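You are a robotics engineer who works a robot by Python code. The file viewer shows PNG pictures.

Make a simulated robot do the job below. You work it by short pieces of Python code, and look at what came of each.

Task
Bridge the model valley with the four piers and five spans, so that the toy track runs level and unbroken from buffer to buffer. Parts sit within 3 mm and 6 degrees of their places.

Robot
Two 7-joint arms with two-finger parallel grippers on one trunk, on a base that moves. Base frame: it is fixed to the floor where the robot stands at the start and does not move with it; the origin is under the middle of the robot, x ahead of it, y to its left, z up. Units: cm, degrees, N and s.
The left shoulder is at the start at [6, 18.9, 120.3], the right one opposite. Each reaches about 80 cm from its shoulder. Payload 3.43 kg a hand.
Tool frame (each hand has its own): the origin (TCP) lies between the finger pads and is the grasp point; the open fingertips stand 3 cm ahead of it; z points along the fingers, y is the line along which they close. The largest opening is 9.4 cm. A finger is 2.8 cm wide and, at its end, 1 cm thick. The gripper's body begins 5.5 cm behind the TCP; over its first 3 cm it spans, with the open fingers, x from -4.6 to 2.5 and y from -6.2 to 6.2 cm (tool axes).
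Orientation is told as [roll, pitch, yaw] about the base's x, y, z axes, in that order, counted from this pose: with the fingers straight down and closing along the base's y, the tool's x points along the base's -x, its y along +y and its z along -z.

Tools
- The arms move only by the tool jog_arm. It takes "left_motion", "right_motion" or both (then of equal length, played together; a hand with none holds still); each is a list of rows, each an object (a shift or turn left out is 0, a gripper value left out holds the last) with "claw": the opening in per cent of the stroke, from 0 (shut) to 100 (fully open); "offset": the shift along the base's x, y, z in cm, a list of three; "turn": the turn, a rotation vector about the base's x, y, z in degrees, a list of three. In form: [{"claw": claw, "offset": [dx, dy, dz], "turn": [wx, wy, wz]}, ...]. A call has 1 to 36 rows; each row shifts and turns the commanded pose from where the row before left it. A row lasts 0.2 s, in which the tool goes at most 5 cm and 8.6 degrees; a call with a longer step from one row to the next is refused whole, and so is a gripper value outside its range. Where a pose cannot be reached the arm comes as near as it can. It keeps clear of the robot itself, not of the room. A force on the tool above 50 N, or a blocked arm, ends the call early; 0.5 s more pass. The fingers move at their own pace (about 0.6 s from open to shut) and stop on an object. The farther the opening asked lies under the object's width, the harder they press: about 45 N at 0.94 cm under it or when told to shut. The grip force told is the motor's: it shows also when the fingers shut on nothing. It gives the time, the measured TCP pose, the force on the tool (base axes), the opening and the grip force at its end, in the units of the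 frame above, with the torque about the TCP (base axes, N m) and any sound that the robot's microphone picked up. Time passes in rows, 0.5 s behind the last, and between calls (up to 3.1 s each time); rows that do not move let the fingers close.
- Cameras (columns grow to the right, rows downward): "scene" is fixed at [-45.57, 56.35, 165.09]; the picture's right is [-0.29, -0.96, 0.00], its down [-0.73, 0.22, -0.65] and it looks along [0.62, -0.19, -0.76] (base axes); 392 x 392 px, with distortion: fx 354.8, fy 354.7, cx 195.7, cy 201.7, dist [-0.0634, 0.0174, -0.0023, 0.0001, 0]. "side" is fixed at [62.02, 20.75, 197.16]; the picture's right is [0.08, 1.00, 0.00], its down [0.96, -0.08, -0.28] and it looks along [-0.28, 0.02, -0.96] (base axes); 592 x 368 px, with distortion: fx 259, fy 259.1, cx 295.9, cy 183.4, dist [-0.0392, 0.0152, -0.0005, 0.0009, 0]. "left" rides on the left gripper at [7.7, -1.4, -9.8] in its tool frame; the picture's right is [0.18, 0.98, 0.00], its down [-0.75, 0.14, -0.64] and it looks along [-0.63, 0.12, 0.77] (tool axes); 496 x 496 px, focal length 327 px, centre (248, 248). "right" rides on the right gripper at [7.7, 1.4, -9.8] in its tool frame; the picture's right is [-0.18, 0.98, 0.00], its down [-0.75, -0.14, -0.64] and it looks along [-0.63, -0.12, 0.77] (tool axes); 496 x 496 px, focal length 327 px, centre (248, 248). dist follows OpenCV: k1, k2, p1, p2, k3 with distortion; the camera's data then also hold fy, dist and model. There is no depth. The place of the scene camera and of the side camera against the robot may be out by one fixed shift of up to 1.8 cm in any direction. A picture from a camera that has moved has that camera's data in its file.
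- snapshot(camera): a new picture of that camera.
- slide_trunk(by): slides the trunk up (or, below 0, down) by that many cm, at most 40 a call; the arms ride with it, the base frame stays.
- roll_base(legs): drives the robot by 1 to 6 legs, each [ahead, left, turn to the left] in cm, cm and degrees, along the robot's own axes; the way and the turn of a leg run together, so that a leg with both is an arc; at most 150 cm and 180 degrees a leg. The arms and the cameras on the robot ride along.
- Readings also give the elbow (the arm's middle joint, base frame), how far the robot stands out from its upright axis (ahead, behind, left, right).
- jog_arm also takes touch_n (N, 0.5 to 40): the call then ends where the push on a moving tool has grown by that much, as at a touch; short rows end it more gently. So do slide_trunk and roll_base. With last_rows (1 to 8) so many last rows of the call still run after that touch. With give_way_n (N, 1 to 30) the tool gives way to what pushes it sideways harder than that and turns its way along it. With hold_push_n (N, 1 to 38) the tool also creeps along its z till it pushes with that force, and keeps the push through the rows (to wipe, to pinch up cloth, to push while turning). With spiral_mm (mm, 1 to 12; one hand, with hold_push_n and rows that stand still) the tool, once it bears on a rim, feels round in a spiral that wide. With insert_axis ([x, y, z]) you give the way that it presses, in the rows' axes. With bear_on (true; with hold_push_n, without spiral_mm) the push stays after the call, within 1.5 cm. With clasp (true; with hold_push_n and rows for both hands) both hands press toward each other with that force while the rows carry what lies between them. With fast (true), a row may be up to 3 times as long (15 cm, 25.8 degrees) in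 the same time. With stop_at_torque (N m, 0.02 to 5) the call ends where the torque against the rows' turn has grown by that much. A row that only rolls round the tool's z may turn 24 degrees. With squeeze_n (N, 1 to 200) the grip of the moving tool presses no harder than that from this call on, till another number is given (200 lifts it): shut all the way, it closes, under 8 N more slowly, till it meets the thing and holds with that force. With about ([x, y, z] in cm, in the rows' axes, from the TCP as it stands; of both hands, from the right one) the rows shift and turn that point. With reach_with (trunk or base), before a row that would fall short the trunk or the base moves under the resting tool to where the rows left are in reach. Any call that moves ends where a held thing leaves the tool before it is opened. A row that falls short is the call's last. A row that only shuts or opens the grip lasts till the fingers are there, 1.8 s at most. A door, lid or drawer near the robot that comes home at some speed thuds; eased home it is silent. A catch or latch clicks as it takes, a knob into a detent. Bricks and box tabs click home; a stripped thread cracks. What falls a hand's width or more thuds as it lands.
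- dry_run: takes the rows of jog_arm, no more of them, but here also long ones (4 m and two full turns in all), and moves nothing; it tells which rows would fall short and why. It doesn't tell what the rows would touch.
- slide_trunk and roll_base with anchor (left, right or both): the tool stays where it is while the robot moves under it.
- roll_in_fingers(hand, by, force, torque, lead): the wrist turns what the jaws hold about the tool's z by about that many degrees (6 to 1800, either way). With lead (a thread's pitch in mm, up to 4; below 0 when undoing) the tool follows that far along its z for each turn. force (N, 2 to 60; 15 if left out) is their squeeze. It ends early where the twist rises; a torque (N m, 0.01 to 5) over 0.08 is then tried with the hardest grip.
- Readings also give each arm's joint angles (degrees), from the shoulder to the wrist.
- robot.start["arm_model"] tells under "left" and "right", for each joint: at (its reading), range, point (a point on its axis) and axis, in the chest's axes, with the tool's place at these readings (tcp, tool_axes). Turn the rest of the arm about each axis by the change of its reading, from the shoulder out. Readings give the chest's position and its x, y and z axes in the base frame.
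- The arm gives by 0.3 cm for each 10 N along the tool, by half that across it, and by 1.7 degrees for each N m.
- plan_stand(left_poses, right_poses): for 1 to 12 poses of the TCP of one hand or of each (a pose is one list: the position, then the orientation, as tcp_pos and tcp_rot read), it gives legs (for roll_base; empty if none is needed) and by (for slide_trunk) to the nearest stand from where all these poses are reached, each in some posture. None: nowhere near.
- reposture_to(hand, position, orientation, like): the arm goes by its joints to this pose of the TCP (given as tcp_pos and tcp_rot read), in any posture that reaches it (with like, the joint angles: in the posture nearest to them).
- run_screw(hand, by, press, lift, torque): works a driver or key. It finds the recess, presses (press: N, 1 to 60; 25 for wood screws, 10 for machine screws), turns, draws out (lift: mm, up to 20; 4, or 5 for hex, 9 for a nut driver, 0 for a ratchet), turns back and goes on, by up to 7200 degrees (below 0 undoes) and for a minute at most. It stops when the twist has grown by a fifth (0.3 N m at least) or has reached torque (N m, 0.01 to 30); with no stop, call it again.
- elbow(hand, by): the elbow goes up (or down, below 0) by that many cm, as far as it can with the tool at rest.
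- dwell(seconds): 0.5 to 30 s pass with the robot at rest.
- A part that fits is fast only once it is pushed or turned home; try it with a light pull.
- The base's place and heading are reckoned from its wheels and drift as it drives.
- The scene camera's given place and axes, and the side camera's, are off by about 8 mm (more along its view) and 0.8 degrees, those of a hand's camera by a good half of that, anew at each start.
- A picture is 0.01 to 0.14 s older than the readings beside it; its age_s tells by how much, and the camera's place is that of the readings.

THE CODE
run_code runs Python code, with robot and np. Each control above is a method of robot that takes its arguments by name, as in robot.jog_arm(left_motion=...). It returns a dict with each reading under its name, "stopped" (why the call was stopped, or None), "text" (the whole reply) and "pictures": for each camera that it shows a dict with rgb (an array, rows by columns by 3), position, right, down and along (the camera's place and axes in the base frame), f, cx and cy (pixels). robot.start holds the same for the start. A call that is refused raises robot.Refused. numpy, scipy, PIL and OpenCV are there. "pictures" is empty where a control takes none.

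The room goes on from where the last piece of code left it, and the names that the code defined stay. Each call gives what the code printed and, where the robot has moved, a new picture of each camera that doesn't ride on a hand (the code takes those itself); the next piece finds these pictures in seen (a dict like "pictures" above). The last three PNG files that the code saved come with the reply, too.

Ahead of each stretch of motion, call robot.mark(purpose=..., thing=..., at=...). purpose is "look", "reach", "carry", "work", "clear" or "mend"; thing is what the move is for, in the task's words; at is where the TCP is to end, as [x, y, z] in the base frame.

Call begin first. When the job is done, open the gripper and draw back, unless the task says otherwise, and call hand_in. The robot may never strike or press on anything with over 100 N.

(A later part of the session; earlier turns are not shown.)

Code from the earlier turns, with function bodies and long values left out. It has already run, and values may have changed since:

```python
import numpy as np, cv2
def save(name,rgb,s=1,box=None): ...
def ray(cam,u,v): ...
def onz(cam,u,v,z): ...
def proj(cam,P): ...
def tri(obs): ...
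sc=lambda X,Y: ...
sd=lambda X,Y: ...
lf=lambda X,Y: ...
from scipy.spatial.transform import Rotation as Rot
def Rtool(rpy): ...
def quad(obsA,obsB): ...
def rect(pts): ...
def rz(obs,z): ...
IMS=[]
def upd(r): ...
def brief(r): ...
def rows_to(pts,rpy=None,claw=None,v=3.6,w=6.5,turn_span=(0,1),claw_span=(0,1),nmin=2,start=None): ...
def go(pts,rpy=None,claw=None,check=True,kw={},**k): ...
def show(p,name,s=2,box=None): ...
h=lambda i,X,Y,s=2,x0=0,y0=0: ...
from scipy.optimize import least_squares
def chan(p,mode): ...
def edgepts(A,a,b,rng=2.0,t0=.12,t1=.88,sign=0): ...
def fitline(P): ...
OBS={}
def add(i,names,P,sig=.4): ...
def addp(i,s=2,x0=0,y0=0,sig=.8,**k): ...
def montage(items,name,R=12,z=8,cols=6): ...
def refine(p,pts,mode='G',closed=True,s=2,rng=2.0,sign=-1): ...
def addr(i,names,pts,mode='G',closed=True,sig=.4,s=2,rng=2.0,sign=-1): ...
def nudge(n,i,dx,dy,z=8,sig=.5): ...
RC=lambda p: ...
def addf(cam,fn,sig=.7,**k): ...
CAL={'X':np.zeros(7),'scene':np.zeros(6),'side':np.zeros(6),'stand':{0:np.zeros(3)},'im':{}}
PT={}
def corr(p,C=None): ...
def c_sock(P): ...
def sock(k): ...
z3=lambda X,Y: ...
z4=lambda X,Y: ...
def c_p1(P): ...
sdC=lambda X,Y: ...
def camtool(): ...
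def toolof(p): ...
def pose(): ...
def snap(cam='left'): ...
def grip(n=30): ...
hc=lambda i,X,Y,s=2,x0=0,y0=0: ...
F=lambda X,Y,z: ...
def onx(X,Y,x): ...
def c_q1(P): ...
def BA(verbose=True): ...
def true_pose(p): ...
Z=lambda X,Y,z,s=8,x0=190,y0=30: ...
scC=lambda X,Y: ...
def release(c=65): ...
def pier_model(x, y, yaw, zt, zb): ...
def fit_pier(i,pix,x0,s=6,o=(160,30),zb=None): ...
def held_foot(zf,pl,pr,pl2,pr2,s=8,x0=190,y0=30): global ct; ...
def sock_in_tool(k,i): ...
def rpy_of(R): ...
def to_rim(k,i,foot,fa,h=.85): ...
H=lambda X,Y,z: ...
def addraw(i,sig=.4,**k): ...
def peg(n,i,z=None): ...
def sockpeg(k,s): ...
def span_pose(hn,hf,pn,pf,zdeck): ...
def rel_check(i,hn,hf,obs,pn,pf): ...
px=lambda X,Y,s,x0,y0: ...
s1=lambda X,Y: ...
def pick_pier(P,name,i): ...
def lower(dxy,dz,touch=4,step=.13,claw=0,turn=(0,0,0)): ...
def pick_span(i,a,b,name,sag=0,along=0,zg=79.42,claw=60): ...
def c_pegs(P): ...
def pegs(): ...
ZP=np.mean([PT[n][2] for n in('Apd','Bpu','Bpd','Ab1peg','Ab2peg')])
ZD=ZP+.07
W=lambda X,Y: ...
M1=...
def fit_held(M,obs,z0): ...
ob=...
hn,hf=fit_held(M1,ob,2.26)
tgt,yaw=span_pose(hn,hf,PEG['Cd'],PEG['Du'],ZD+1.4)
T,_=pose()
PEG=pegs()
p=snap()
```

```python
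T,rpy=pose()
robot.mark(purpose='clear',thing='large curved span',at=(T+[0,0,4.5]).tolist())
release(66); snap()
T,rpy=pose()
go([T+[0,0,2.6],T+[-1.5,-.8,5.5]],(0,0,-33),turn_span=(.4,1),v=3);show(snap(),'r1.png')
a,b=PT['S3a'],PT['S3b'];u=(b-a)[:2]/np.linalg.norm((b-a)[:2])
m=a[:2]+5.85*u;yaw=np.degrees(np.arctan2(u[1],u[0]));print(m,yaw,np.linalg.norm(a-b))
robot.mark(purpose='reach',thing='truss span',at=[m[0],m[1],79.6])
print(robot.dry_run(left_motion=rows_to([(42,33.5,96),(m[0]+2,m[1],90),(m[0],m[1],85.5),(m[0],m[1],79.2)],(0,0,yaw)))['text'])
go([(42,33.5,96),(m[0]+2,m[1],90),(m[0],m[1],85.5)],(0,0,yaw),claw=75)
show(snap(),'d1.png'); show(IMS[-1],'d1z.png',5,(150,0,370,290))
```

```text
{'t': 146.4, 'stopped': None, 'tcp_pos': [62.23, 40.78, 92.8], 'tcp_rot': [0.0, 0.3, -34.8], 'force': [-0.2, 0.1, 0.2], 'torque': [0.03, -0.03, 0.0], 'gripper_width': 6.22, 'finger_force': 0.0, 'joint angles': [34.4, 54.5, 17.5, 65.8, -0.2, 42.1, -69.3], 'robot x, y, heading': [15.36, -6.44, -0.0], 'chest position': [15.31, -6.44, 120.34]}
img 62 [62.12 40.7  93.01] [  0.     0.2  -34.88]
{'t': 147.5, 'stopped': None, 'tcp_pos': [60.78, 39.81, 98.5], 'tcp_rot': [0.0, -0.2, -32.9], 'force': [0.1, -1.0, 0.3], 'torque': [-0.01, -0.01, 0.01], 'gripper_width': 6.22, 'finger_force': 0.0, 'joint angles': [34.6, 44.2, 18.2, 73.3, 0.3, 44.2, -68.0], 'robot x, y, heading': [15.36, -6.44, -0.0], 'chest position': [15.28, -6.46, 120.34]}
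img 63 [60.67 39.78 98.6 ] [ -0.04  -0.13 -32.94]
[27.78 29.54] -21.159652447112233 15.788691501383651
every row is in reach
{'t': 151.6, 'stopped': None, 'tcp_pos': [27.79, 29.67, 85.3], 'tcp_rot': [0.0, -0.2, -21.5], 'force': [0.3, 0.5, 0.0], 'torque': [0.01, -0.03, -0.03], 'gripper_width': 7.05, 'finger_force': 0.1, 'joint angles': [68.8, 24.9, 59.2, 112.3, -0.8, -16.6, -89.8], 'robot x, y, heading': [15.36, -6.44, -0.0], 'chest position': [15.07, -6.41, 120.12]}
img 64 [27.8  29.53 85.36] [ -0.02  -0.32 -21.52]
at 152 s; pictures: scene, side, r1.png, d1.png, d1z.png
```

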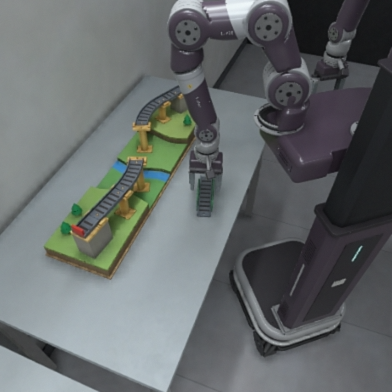

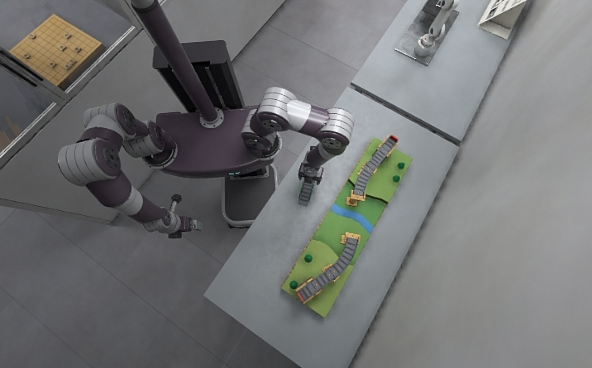

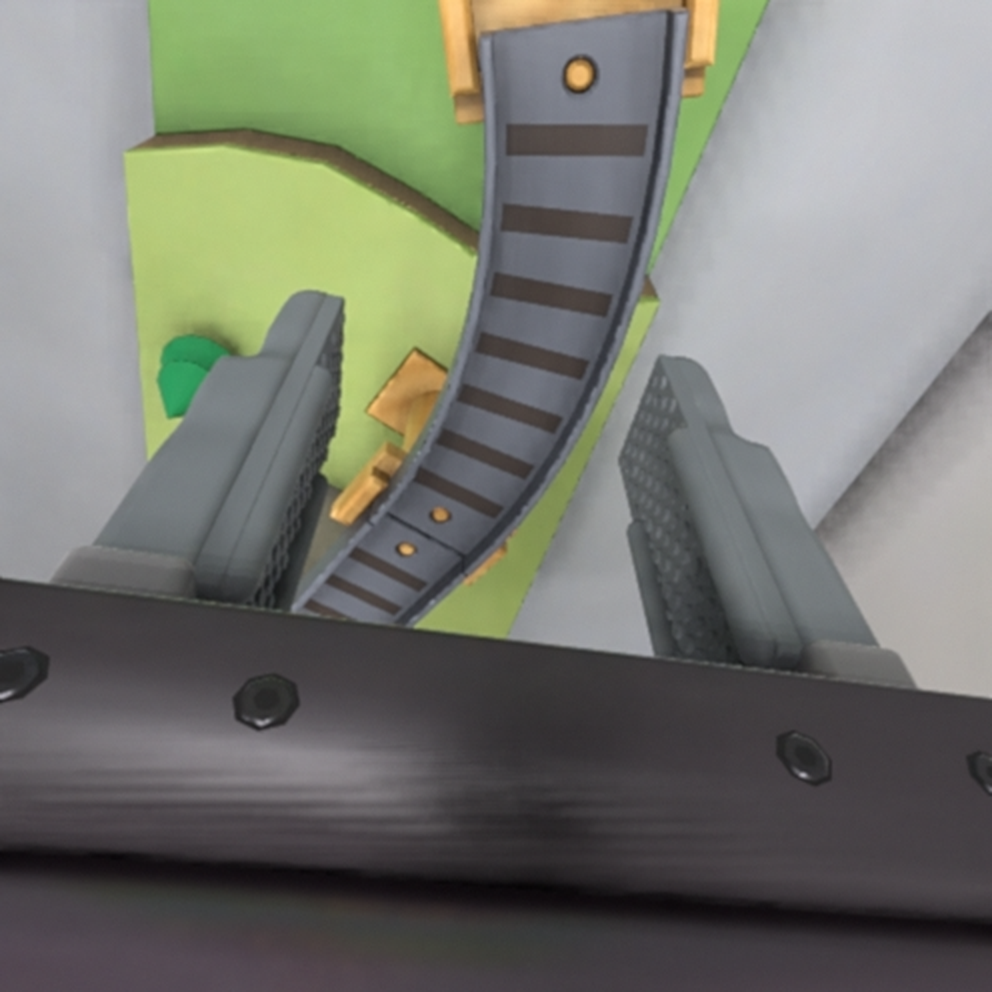

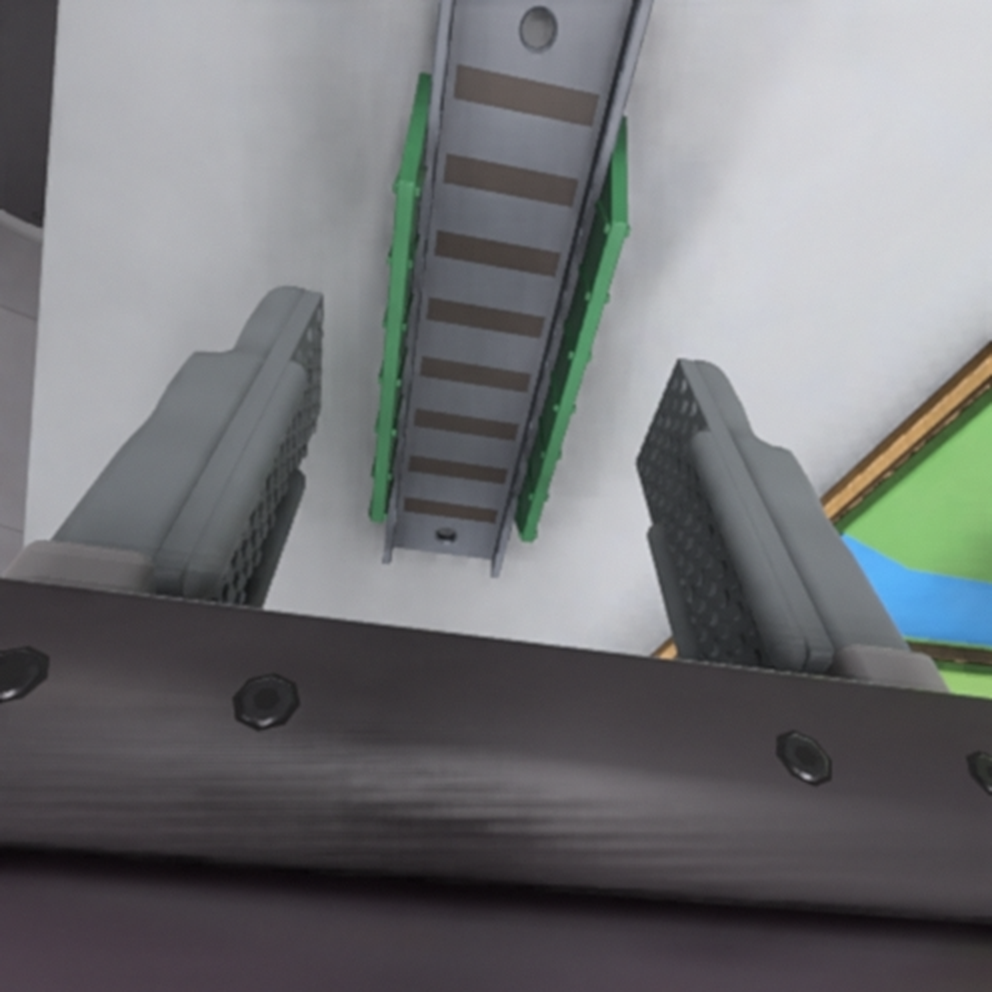

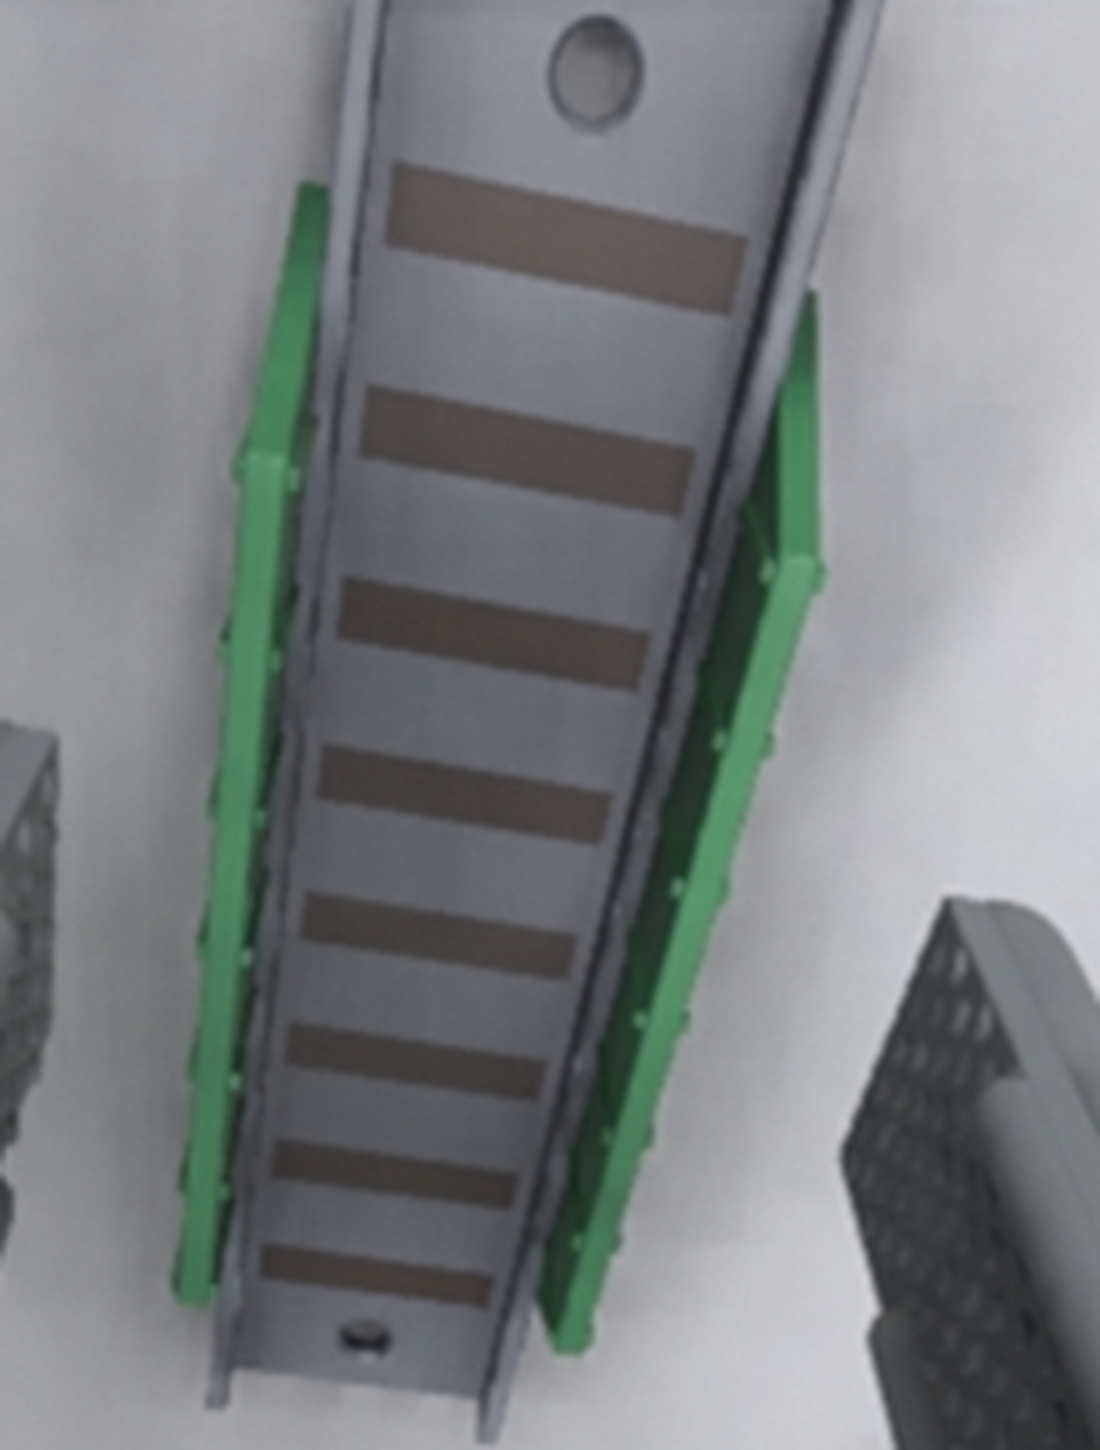

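```python
addp(64,5,150,0,.35,S3a=(596,73),S3b=(365,1340))
addp(64,rv1=(844,534),sig=.6)
addp(63,Cpd=(579,74),Dpu=(441,514),Dpd=(406,549),cdN=(124,155),cdF=(660,299),D0=(416,346),D3=(364,412),tree=(167,417),sig=.6)
SD=BA(False);print(CAL['im'][64],PT['S3a'],PT['S3b'],PT['Cpd'])
print('truss top',tri([hc(64,800,560,5,150,0),hc(26,177,253)]))
W=lambda X,Y:onz(*hc(64,X,Y,5,150,0),77.24)
M3={'hn':W(596,73),'hf':W(365,1340),'s0':W(394,160),'s1':W(749,238),'s2':W(730,319),'s3':W(385,244),'t0':W(265,1245),'t1':W(495,1277),'t2':W(489,1309),'t3':W(262,1276),'u0':W(275,1139),'u1':W(520,1175),'u2':W(513,1211),'u3':W(272,1175),'v0':W(289,1023),'v1':W(547,1062)}
a,b=M3['hn'],M3['hf'];L=np.linalg.norm(a-b);print(L)
pg=pick_span(64,a,b,'truss span',along=5.85-L/2,zg=79.6,claw=70)
show(pg,'e1z.png',4,(130,0,380,330))
```

```text
[-0.03  0.   -0.06  0.02  0.11 -0.02] [22.32 31.58 77.23] [37.06 25.94 77.2 ] [56.82 43.44 90.53]
truss top (array([26.  , 32.74, 80.  ]), [0.07, 0.07])
15.766552584006998
[27.75 29.41 79.6 ] -20.9169568022962
{'t': 154.8, 'stopped': None, 'tcp_pos': [27.85, 29.62, 79.49], 'tcp_rot': [-0.1, 0.2, -20.8], 'force': [-0.1, 0.3, -0.3], 'torque': [0.0, 0.0, -0.02], 'gripper_width': 6.57, 'finger_force': 0.2, 'joint angles': [68.4, 37.3, 62.6, 100.7, 0.6, -20.7, -89.8], 'robot x, y, heading': [15.36, -6.44, -0.0], 'chest position': [15.07, -6.4, 120.13]}
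img 65 [27.68 29.44 79.73] [  0.05   0.23 -20.59]
{'t': 155.8, 'stopped': None, 'tcp_pos': [27.78, 29.45, 79.52], 'tcp_rot': [0.0, 0.2, -20.8], 'force': [-0.5, 0.1, -0.4], 'torque': [0.0, -0.02, -0.01], 'gripper_width': 5.51, 'finger_force': 44.9, 'joint angles': [68.1, 37.2, 62.6, 100.8, 0.6, -20.8, -89.6], 'robot x, y, heading': [15.36, -6.44, -0.0], 'chest position': [15.08, -6.39, 120.12]}
img 66 [27.75 29.51 79.61] [  0.1    0.29 -20.72]
at 156 s; pictures: scene, side, e0.png, e1.png, e1z.png
```

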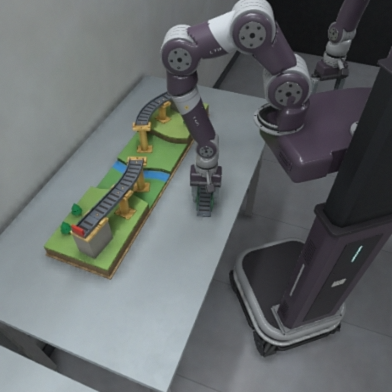

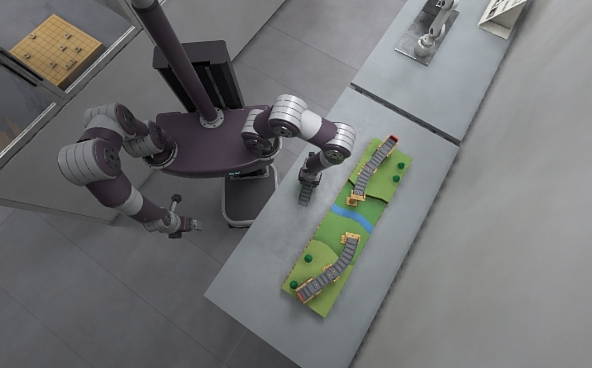

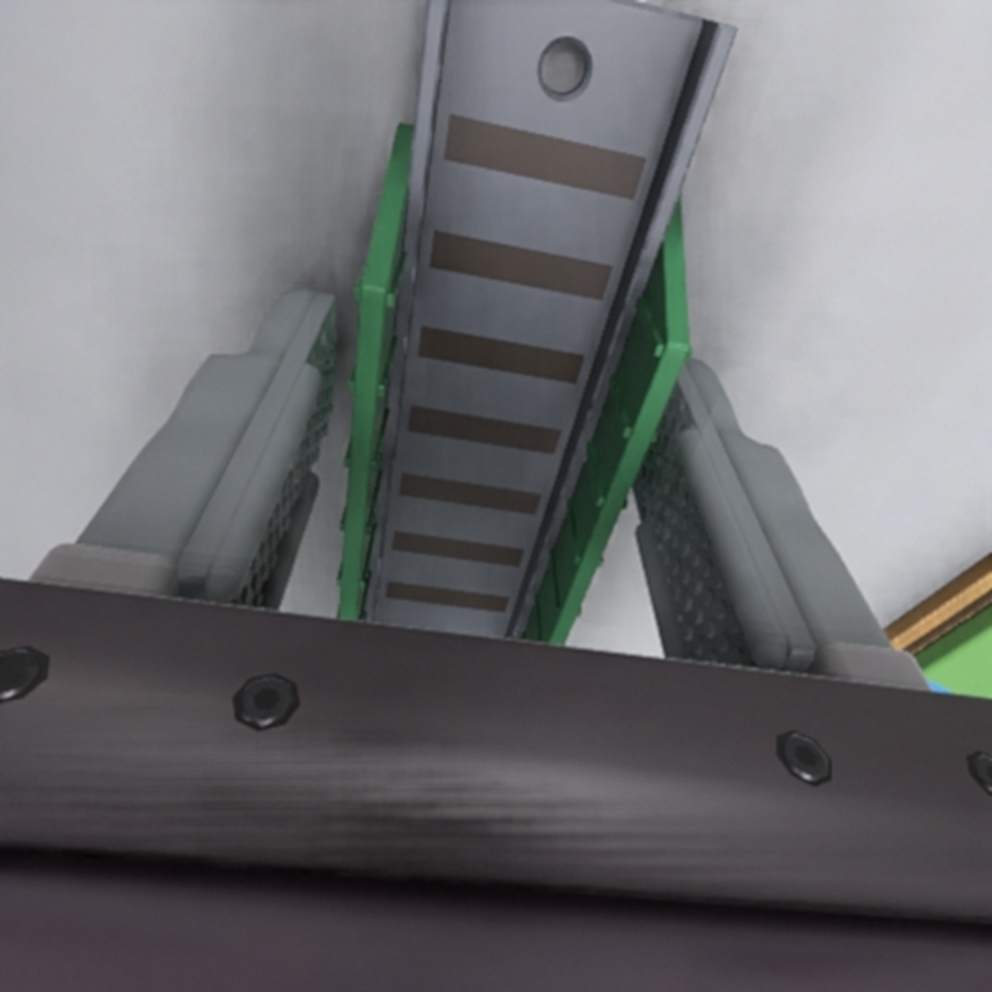

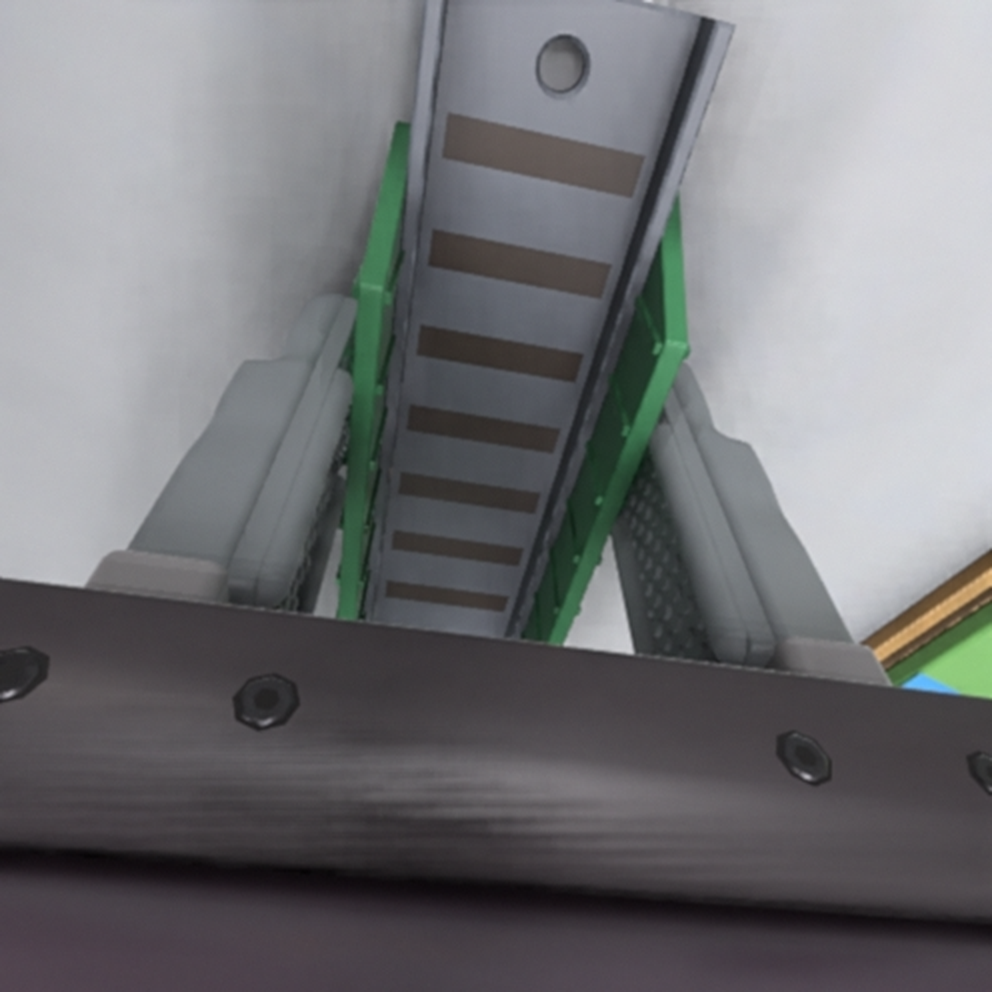

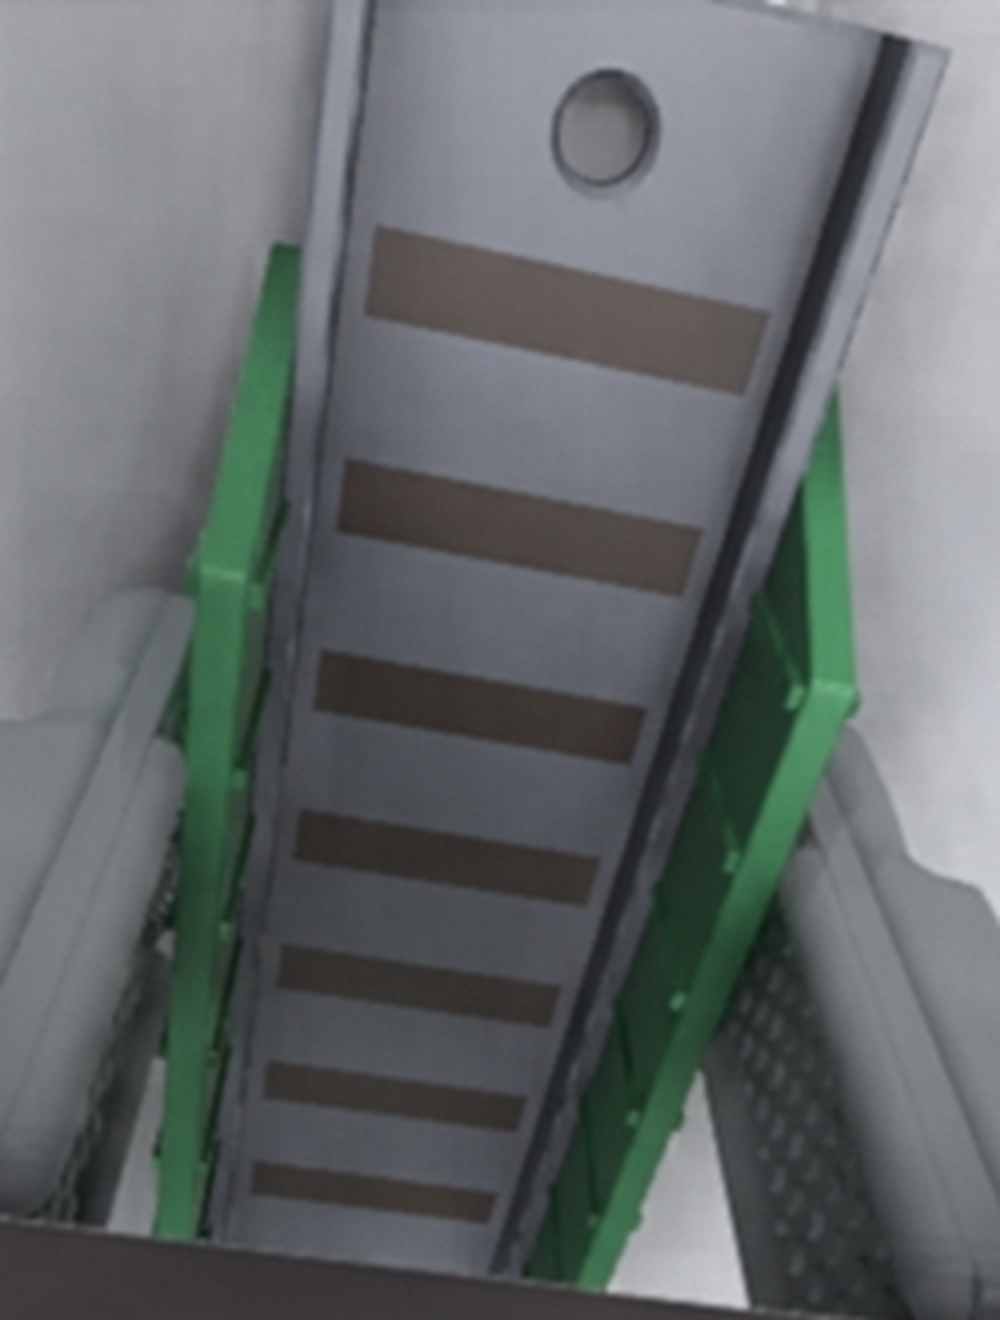

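```python
ob={k:px(*v,4,130,0) for k,v in dict(hn=(606,133),s0=(377,226),s1=(771,313),s2=(746,396),s3=(364,314),u0=(254,1161),u1=(497,1195),u2=(489,1223),u3=(250,1192),v0=(268,1061),v1=(526,1098)).items()}
hn,hf=fit_held(M3,ob,2.4);print(hn,hf)
PEG=pegs();cd=PT['Cpd'];ang=np.radians(sock('C')[4]);cu2=cd-2.19*np.array([np.cos(ang),np.sin(ang),0]);print(PEG['Bd'],PEG['Cu'],cu2)
PEG['Cu']=np.r_[(PEG['Cu'][:2]+cu2[:2])/2,ZP];print(np.linalg.norm(PEG['Bd']-PEG['Cu']))
tgt,yaw=span_pose(hn,hf,PEG['Bd'],PEG['Cu'],ZD+1.4);print(tgt,yaw)
robot.mark(purpose='carry',thing='truss span',at=(tgt-[0,0,1.4]).tolist())
T,_=pose()
go([T+[0.1,0.1,2.5],(30,31.8,90),(36,37.5,96),tgt+[-2,-3,1.8],tgt],(0,0,yaw),claw=0,turn_span=(.12,.85),v=3.4)
p=snap();show(p,'c1.png');show(p,'c1z.png',4,(130,0,380,330))
```

```text
held [5.8  0.02 2.35 0.15] res [ 0.1 -0.1 -0.3 -0.4 -0.1  0.2 -0.1  0.5  0.3  0.  -0.1  0.   0.1 -0.4  0.2  0.1  0.2 -0.1 -0.4  0.1  0.1 -0.1 -0.3]
[5.8  0.02 2.35] [-9.97 -0.02  2.35]
Au [26.1  56.17 90.59] [26.1  56.18 90.62]
Cu [54.74 43.98 90.62] [54.72 43.98 90.62]
Cd [56.82 43.44 90.53] [56.82 43.4  90.62]
Du [67.8  34.7  90.66] [67.85 34.71 90.62]
Dd [68.82 32.79 90.7 ] [68.92 32.81 90.62]
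[39.49 48.2  90.61] [54.73 43.98 90.62] [54.71 44.02 90.53]
15.79346292701844
[45.09 46.65 94.44] -15.25676083473258
{'t': 159.3, 'stopped': None, 'tcp_pos': [45.23, 46.64, 94.33], 'tcp_rot': [0.2, 0.0, -15.6], 'force': [0.0, -0.2, -0.9], 'torque': [0.02, 0.0, 0.02], 'gripper_width': 5.51, 'finger_force': 45.1, 'joint angles': [54.7, 45.2, 17.3, 91.9, -0.2, 25.3, -70.3], 'robot x, y, heading': [15.36, -6.44, -0.0], 'chest position': [15.34, -6.44, 122.48]}
img 67 [45.11 46.52 94.42] [  0.29  -0.04 -15.58]
at 159 s; pictures: scene, side, c1.png, c1z.png
```

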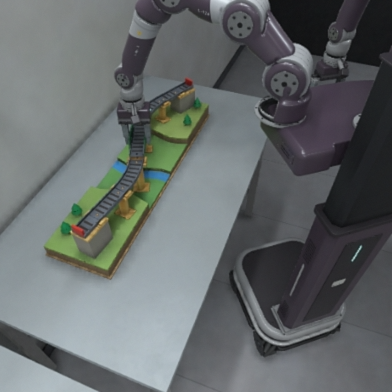

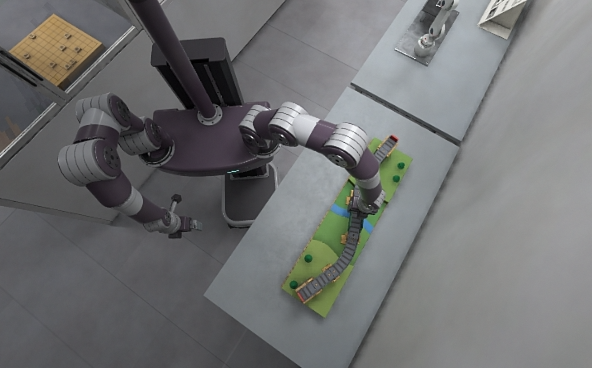

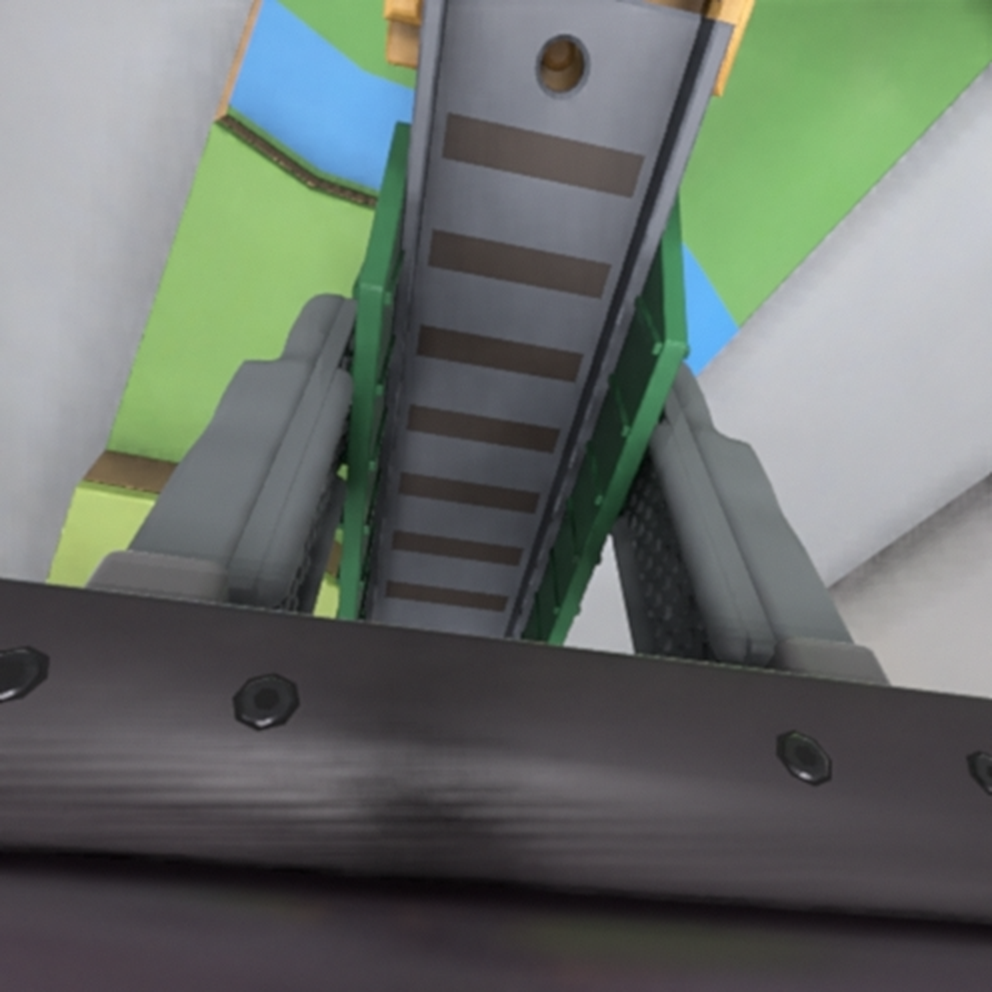

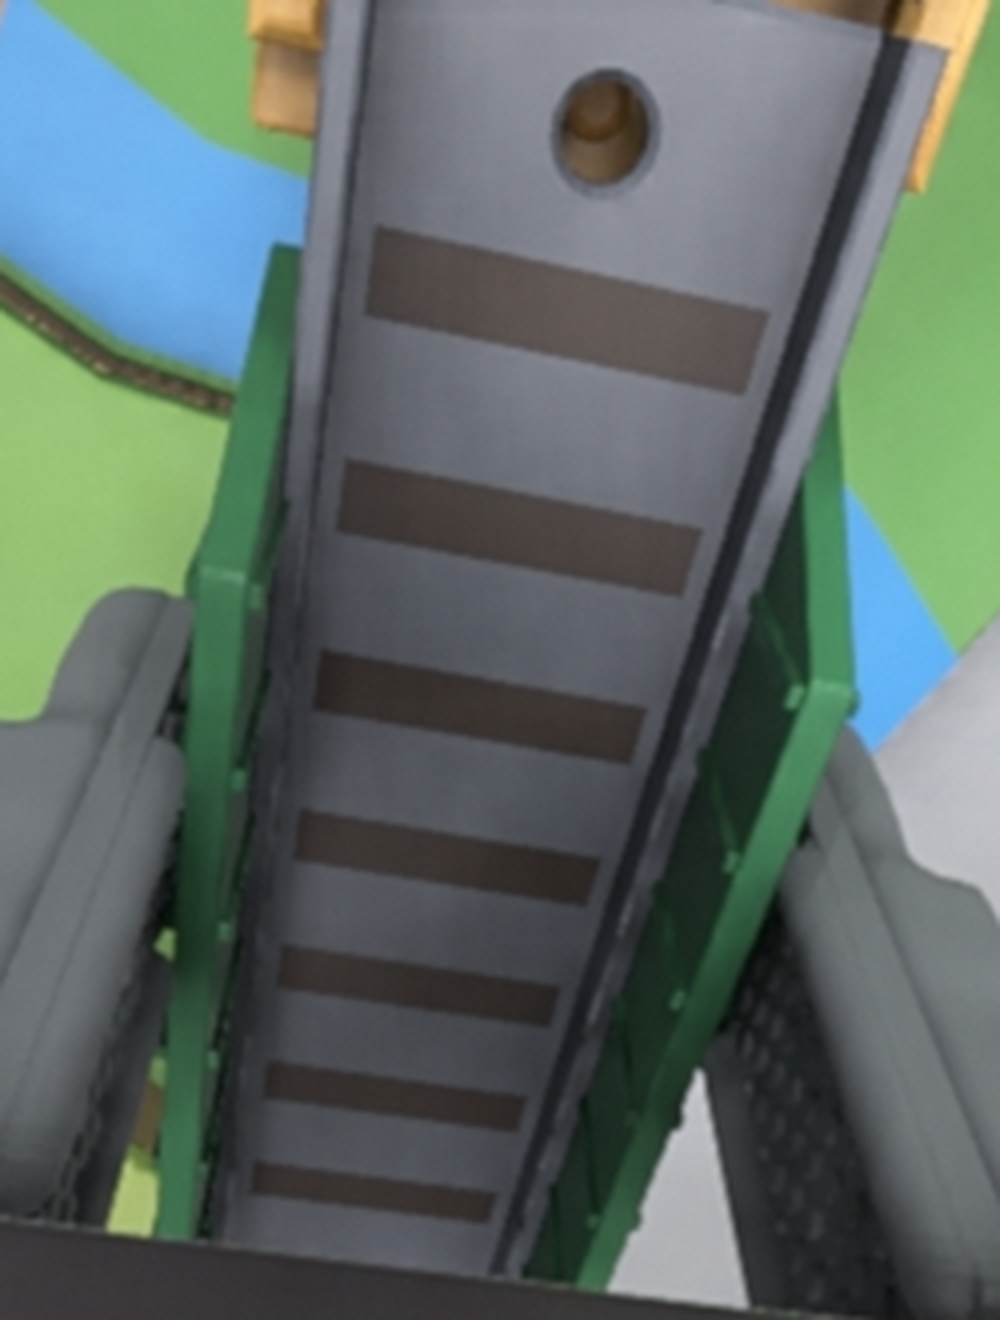

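```python
addp(67,4,130,0,.35,Bpd=(596,107))
addp(67,rv3=(739,326),cdN=(76,489),bcN=(215,124),sig=.6)
addp(31,bcN=(339,67),sig=.6);addp(1,bcN=(442,266),sig=.8)
SD=BA(False);print(CAL['im'][67],PT['Bpd'],PT['bcN'])
for n in('Bpd','cdN','rv3','bcN'): print(n,proj(corr(IMS[67]),PT[n])[0]-OBS[(n,67)][:2])
PEG=pegs();cd=PT['Cpd'];cu2=cd-2.19*np.array([np.cos(ang),np.sin(ang),0]);PEG['Cu']=np.r_[(PEG['Cu'][:2]+cu2[:2])/2,ZP]
d,dy=rel_check(67,hn,hf,[(PEG['Bd'],px(596,107,4,130,0))],PEG['Bd'],PEG['Cu'])
T,R=true_pose(IMS[67]);print(rpy_of(R))
```

```text
[-0.02  0.03  0.02  0.03 -0.1  -0.01] [39.53 48.18 90.6 ] [41.79 37.62 79.59]
Bpd [ 0.05 -0.14]
cdN [0.14 0.01]
rv3 [-0.19  0.8 ]
bcN [-0.04  0.23]
Au [26.11 56.16 90.58] [26.11 56.17 90.62]
Cu [54.73 43.97 90.62] [54.71 43.97 90.62]
Cd [56.82 43.44 90.52] [56.82 43.4  90.62]
Du [67.8  34.7  90.65] [67.85 34.71 90.62]
Dd [68.82 32.78 90.69] [68.92 32.81 90.62]
pose fix [ 0.01  0.   -0.    0.  ] res [ 0.   0.   0.1  0.  -0.   0. ] 
err near [-0.01  0.04 -1.48] far [-0.    0.14 -1.5 ] shift [-0.01  0.09 -1.49] dyaw 0.36
[  0.35  -0.13 -15.59]
at 159 s; pictures: none, as the robot has not moved
```

```python
tv=Rot.from_euler('z',-15.5,degrees=True).apply([-.25,.3,0])+[0,0,.36]
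lower([0.01,.085],2.0,touch=3.5,step=.16,turn=tv)
p=snap();show(p,'c1.png');show(p,'c1z.png',4,(130,0,380,330))
save('s.png',robot.snapshot(camera='scene')['pictures']['scene']['rgb'],8,(70,70,210,250))
```

```text
{'t': 162.3, 'stopped': "stopped in row 12 (left hand): the force on the tool changed by as much as was asked; the commanded pose now lies on the row's line, as far along as the tool got", 'tcp_pos': [45.25, 46.72, 93.1], 'tcp_rot': [0.0, 0.1, -15.1], 'force': [0.0, 0.8, 0.4], 'torque': [0.0, -0.02, 0.0], 'gripper_width': 5.51, 'finger_force': 44.6, 'joint angles': [54.7, 47.3, 17.6, 90.4, -0.5, 24.6, -69.5], 'robot x, y, heading': [15.36, -6.44, -0.0], 'chest position': [15.32, -6.46, 122.48]}
  >> stopped in row 12 (left hand): the force on the tool changed by as much as was asked; the commanded pose now lies on the row's line, as far along as the tool got
img 68 [45.25 46.63 93.11] [  0.01   0.14 -15.08]
at 162 s; pictures: scene, side, c1.png, c1z.png, s.png
```

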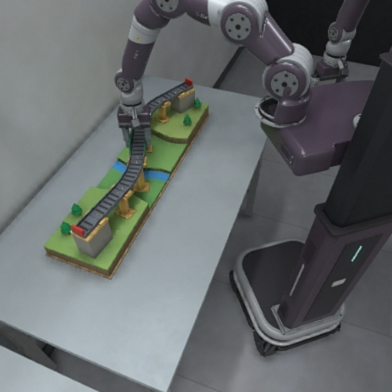

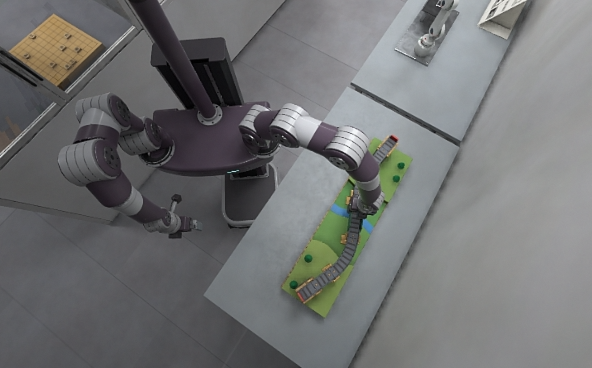

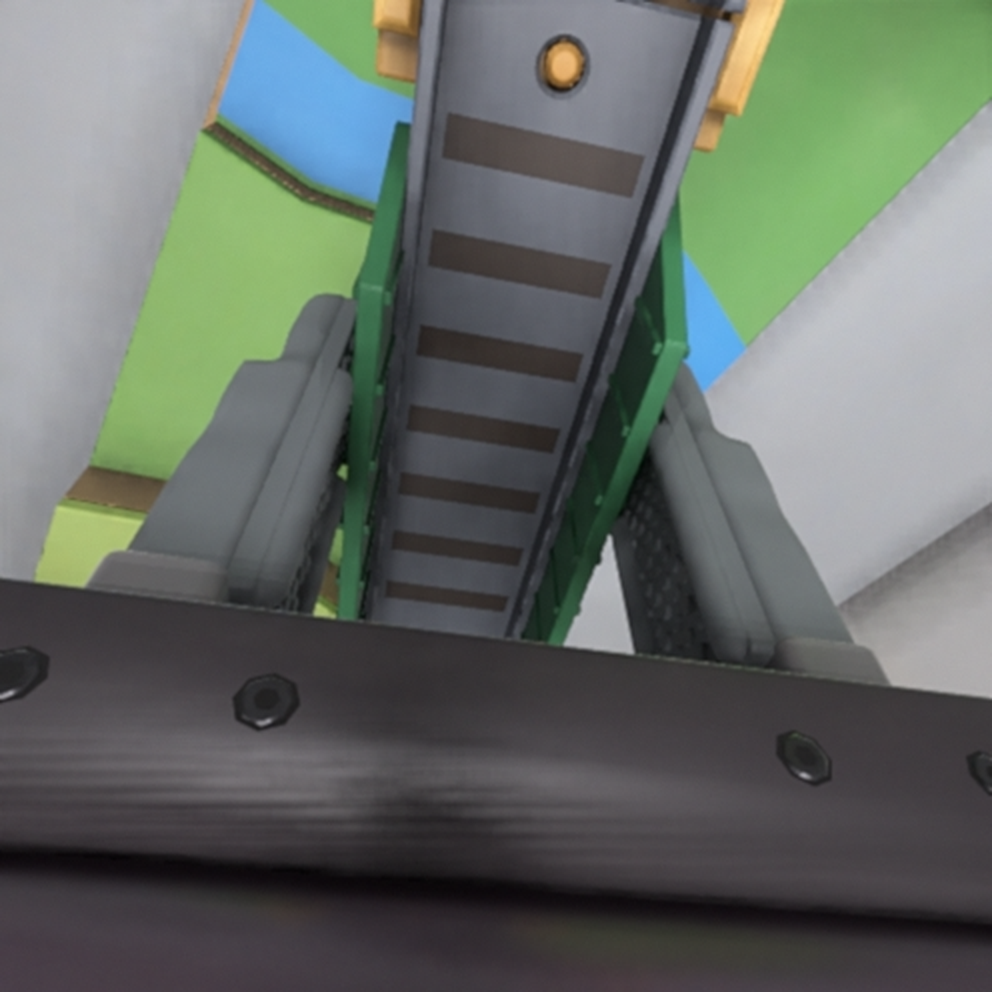

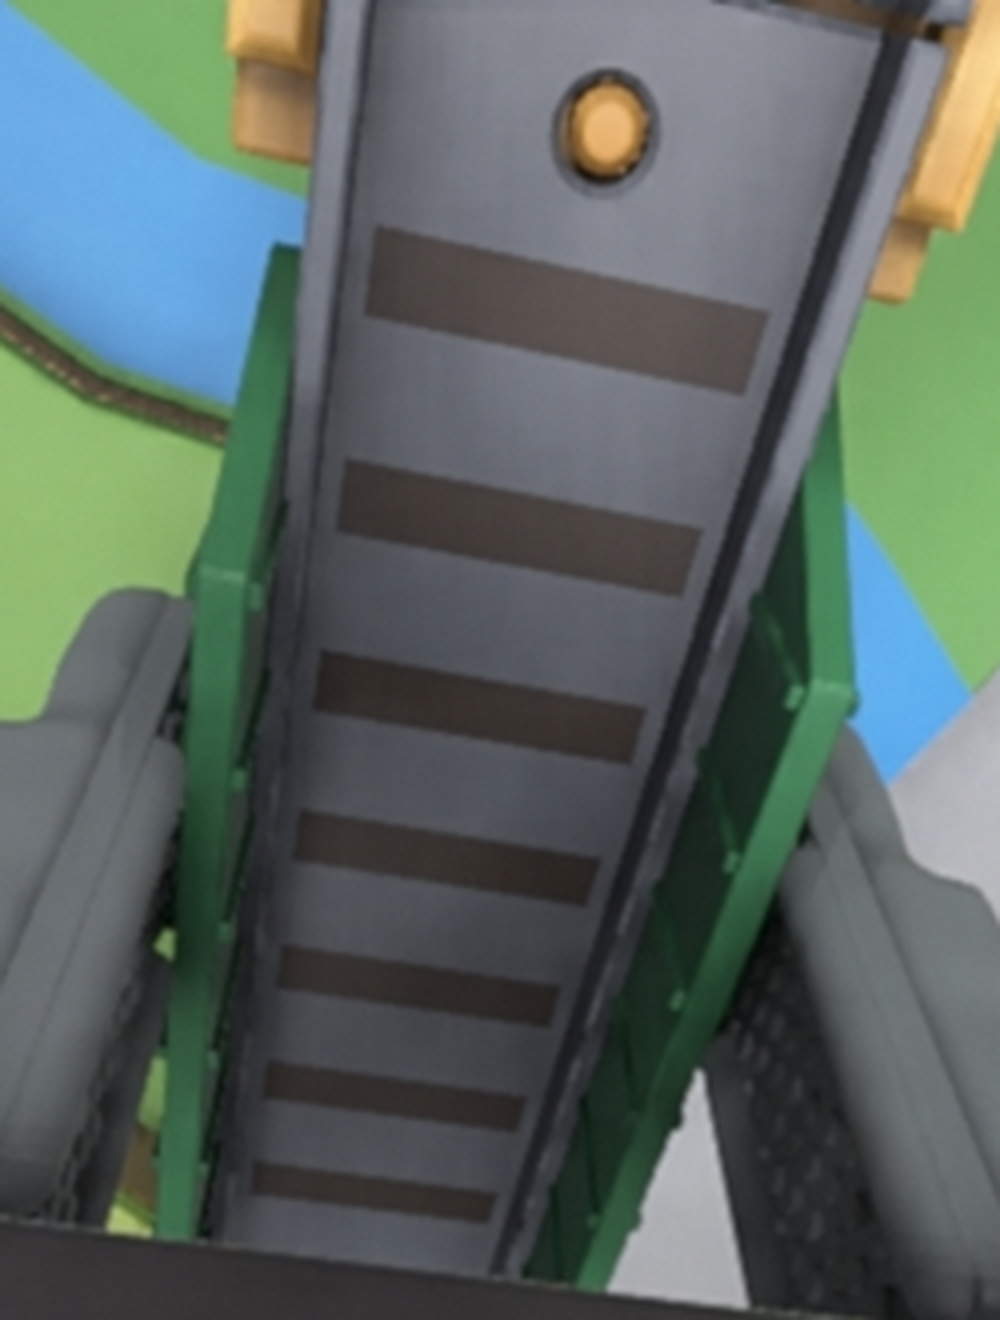

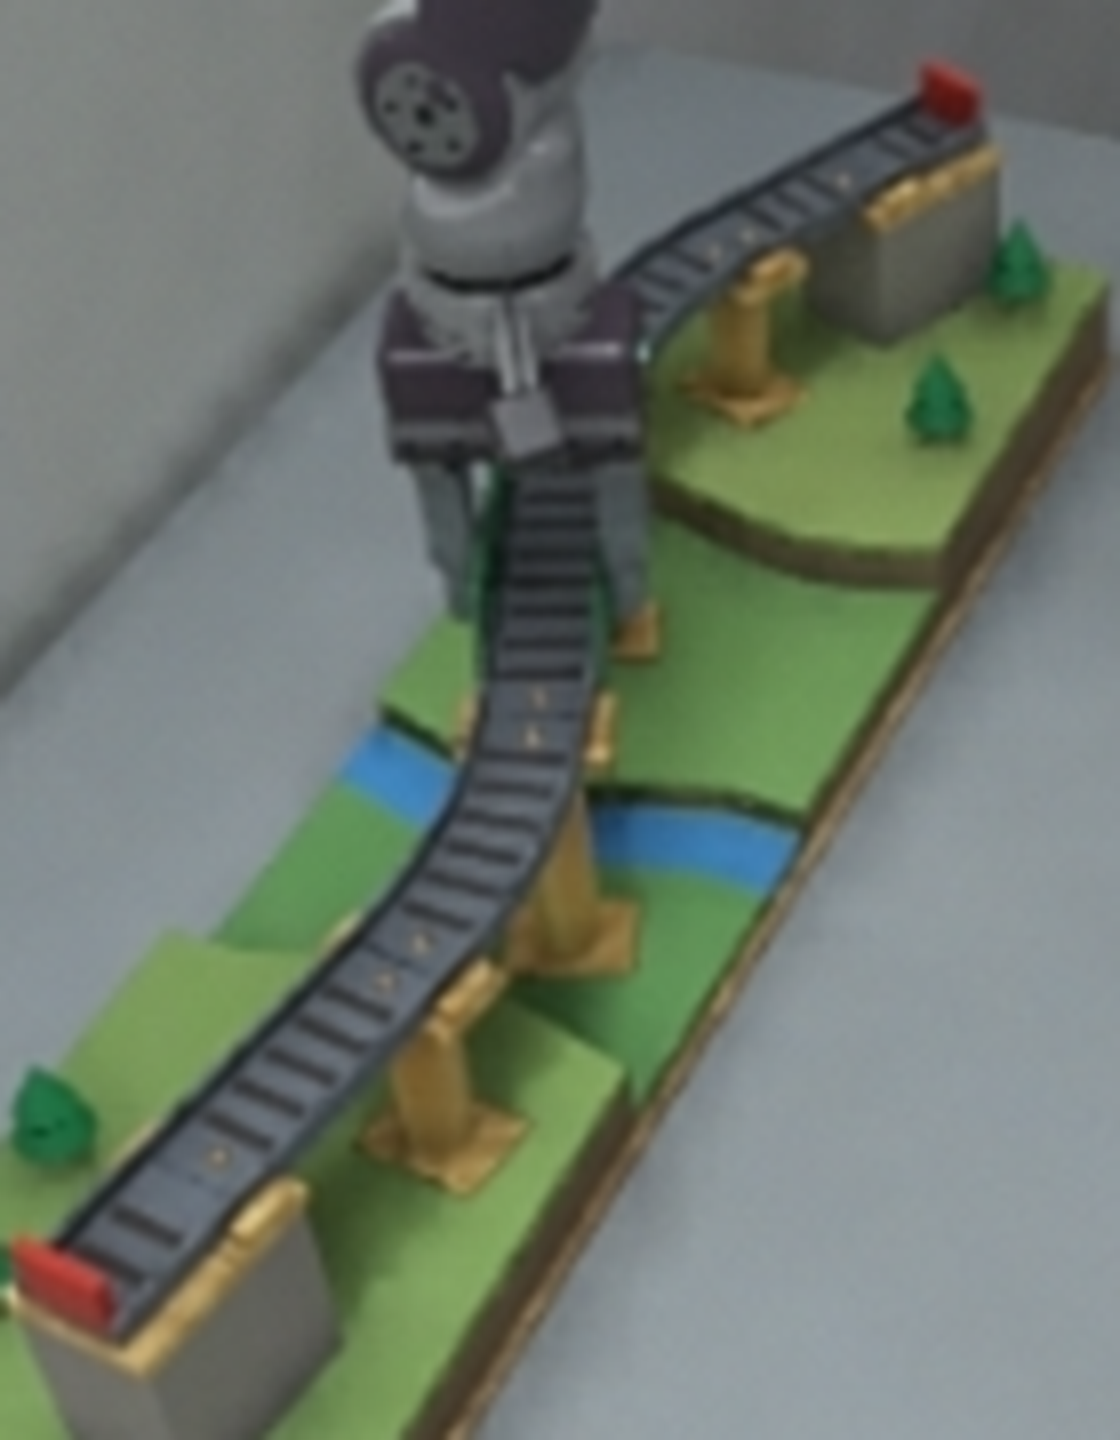

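```python
T,rpy=pose()
robot.mark(purpose='clear',thing='truss span',at=[40,30,101])
release(82)
T,rpy=pose()
go([T+[0,0,4],T+[-1,0.2,8]],v=3)
p=snap();show(p,'c1.png');show(p,'c1z.png',8,(200,0,340,110));show(p,'c2z.png',10,(180,220,290,325))
```

```text
{'t': 163.0, 'stopped': None, 'tcp_pos': [45.38, 46.82, 93.04], 'tcp_rot': [-0.1, 0.2, -15.1], 'force': [0.0, 0.4, -0.1], 'torque': [0.0, -0.01, -0.02], 'gripper_width': 7.72, 'finger_force': 0.1, 'joint angles': [54.6, 47.4, 17.6, 90.3, -0.5, 24.8, -69.5], 'robot x, y, heading': [15.36, -6.44, -0.0], 'chest position': [15.34, -6.45, 122.48]}
{'t': 164.1, 'stopped': None, 'tcp_pos': [44.35, 46.96, 101.15], 'tcp_rot': [0.0, 0.1, -15.1], 'force': [-0.1, 0.4, -0.7], 'torque': [0.02, 0.0, -0.02], 'gripper_width': 7.72, 'finger_force': 0.1, 'joint angles': [55.9, 35.6, 14.7, 96.0, -0.3, 33.6, -71.0], 'robot x, y, heading': [15.36, -6.44, -0.0], 'chest position': [15.31, -6.44, 121.92]}
img 69 [ 44.23  46.97 101.18] [  0.07   0.18 -15.1 ]
at 164 s; pictures: scene, side, c1.png, c1z.png, c2z.png
```

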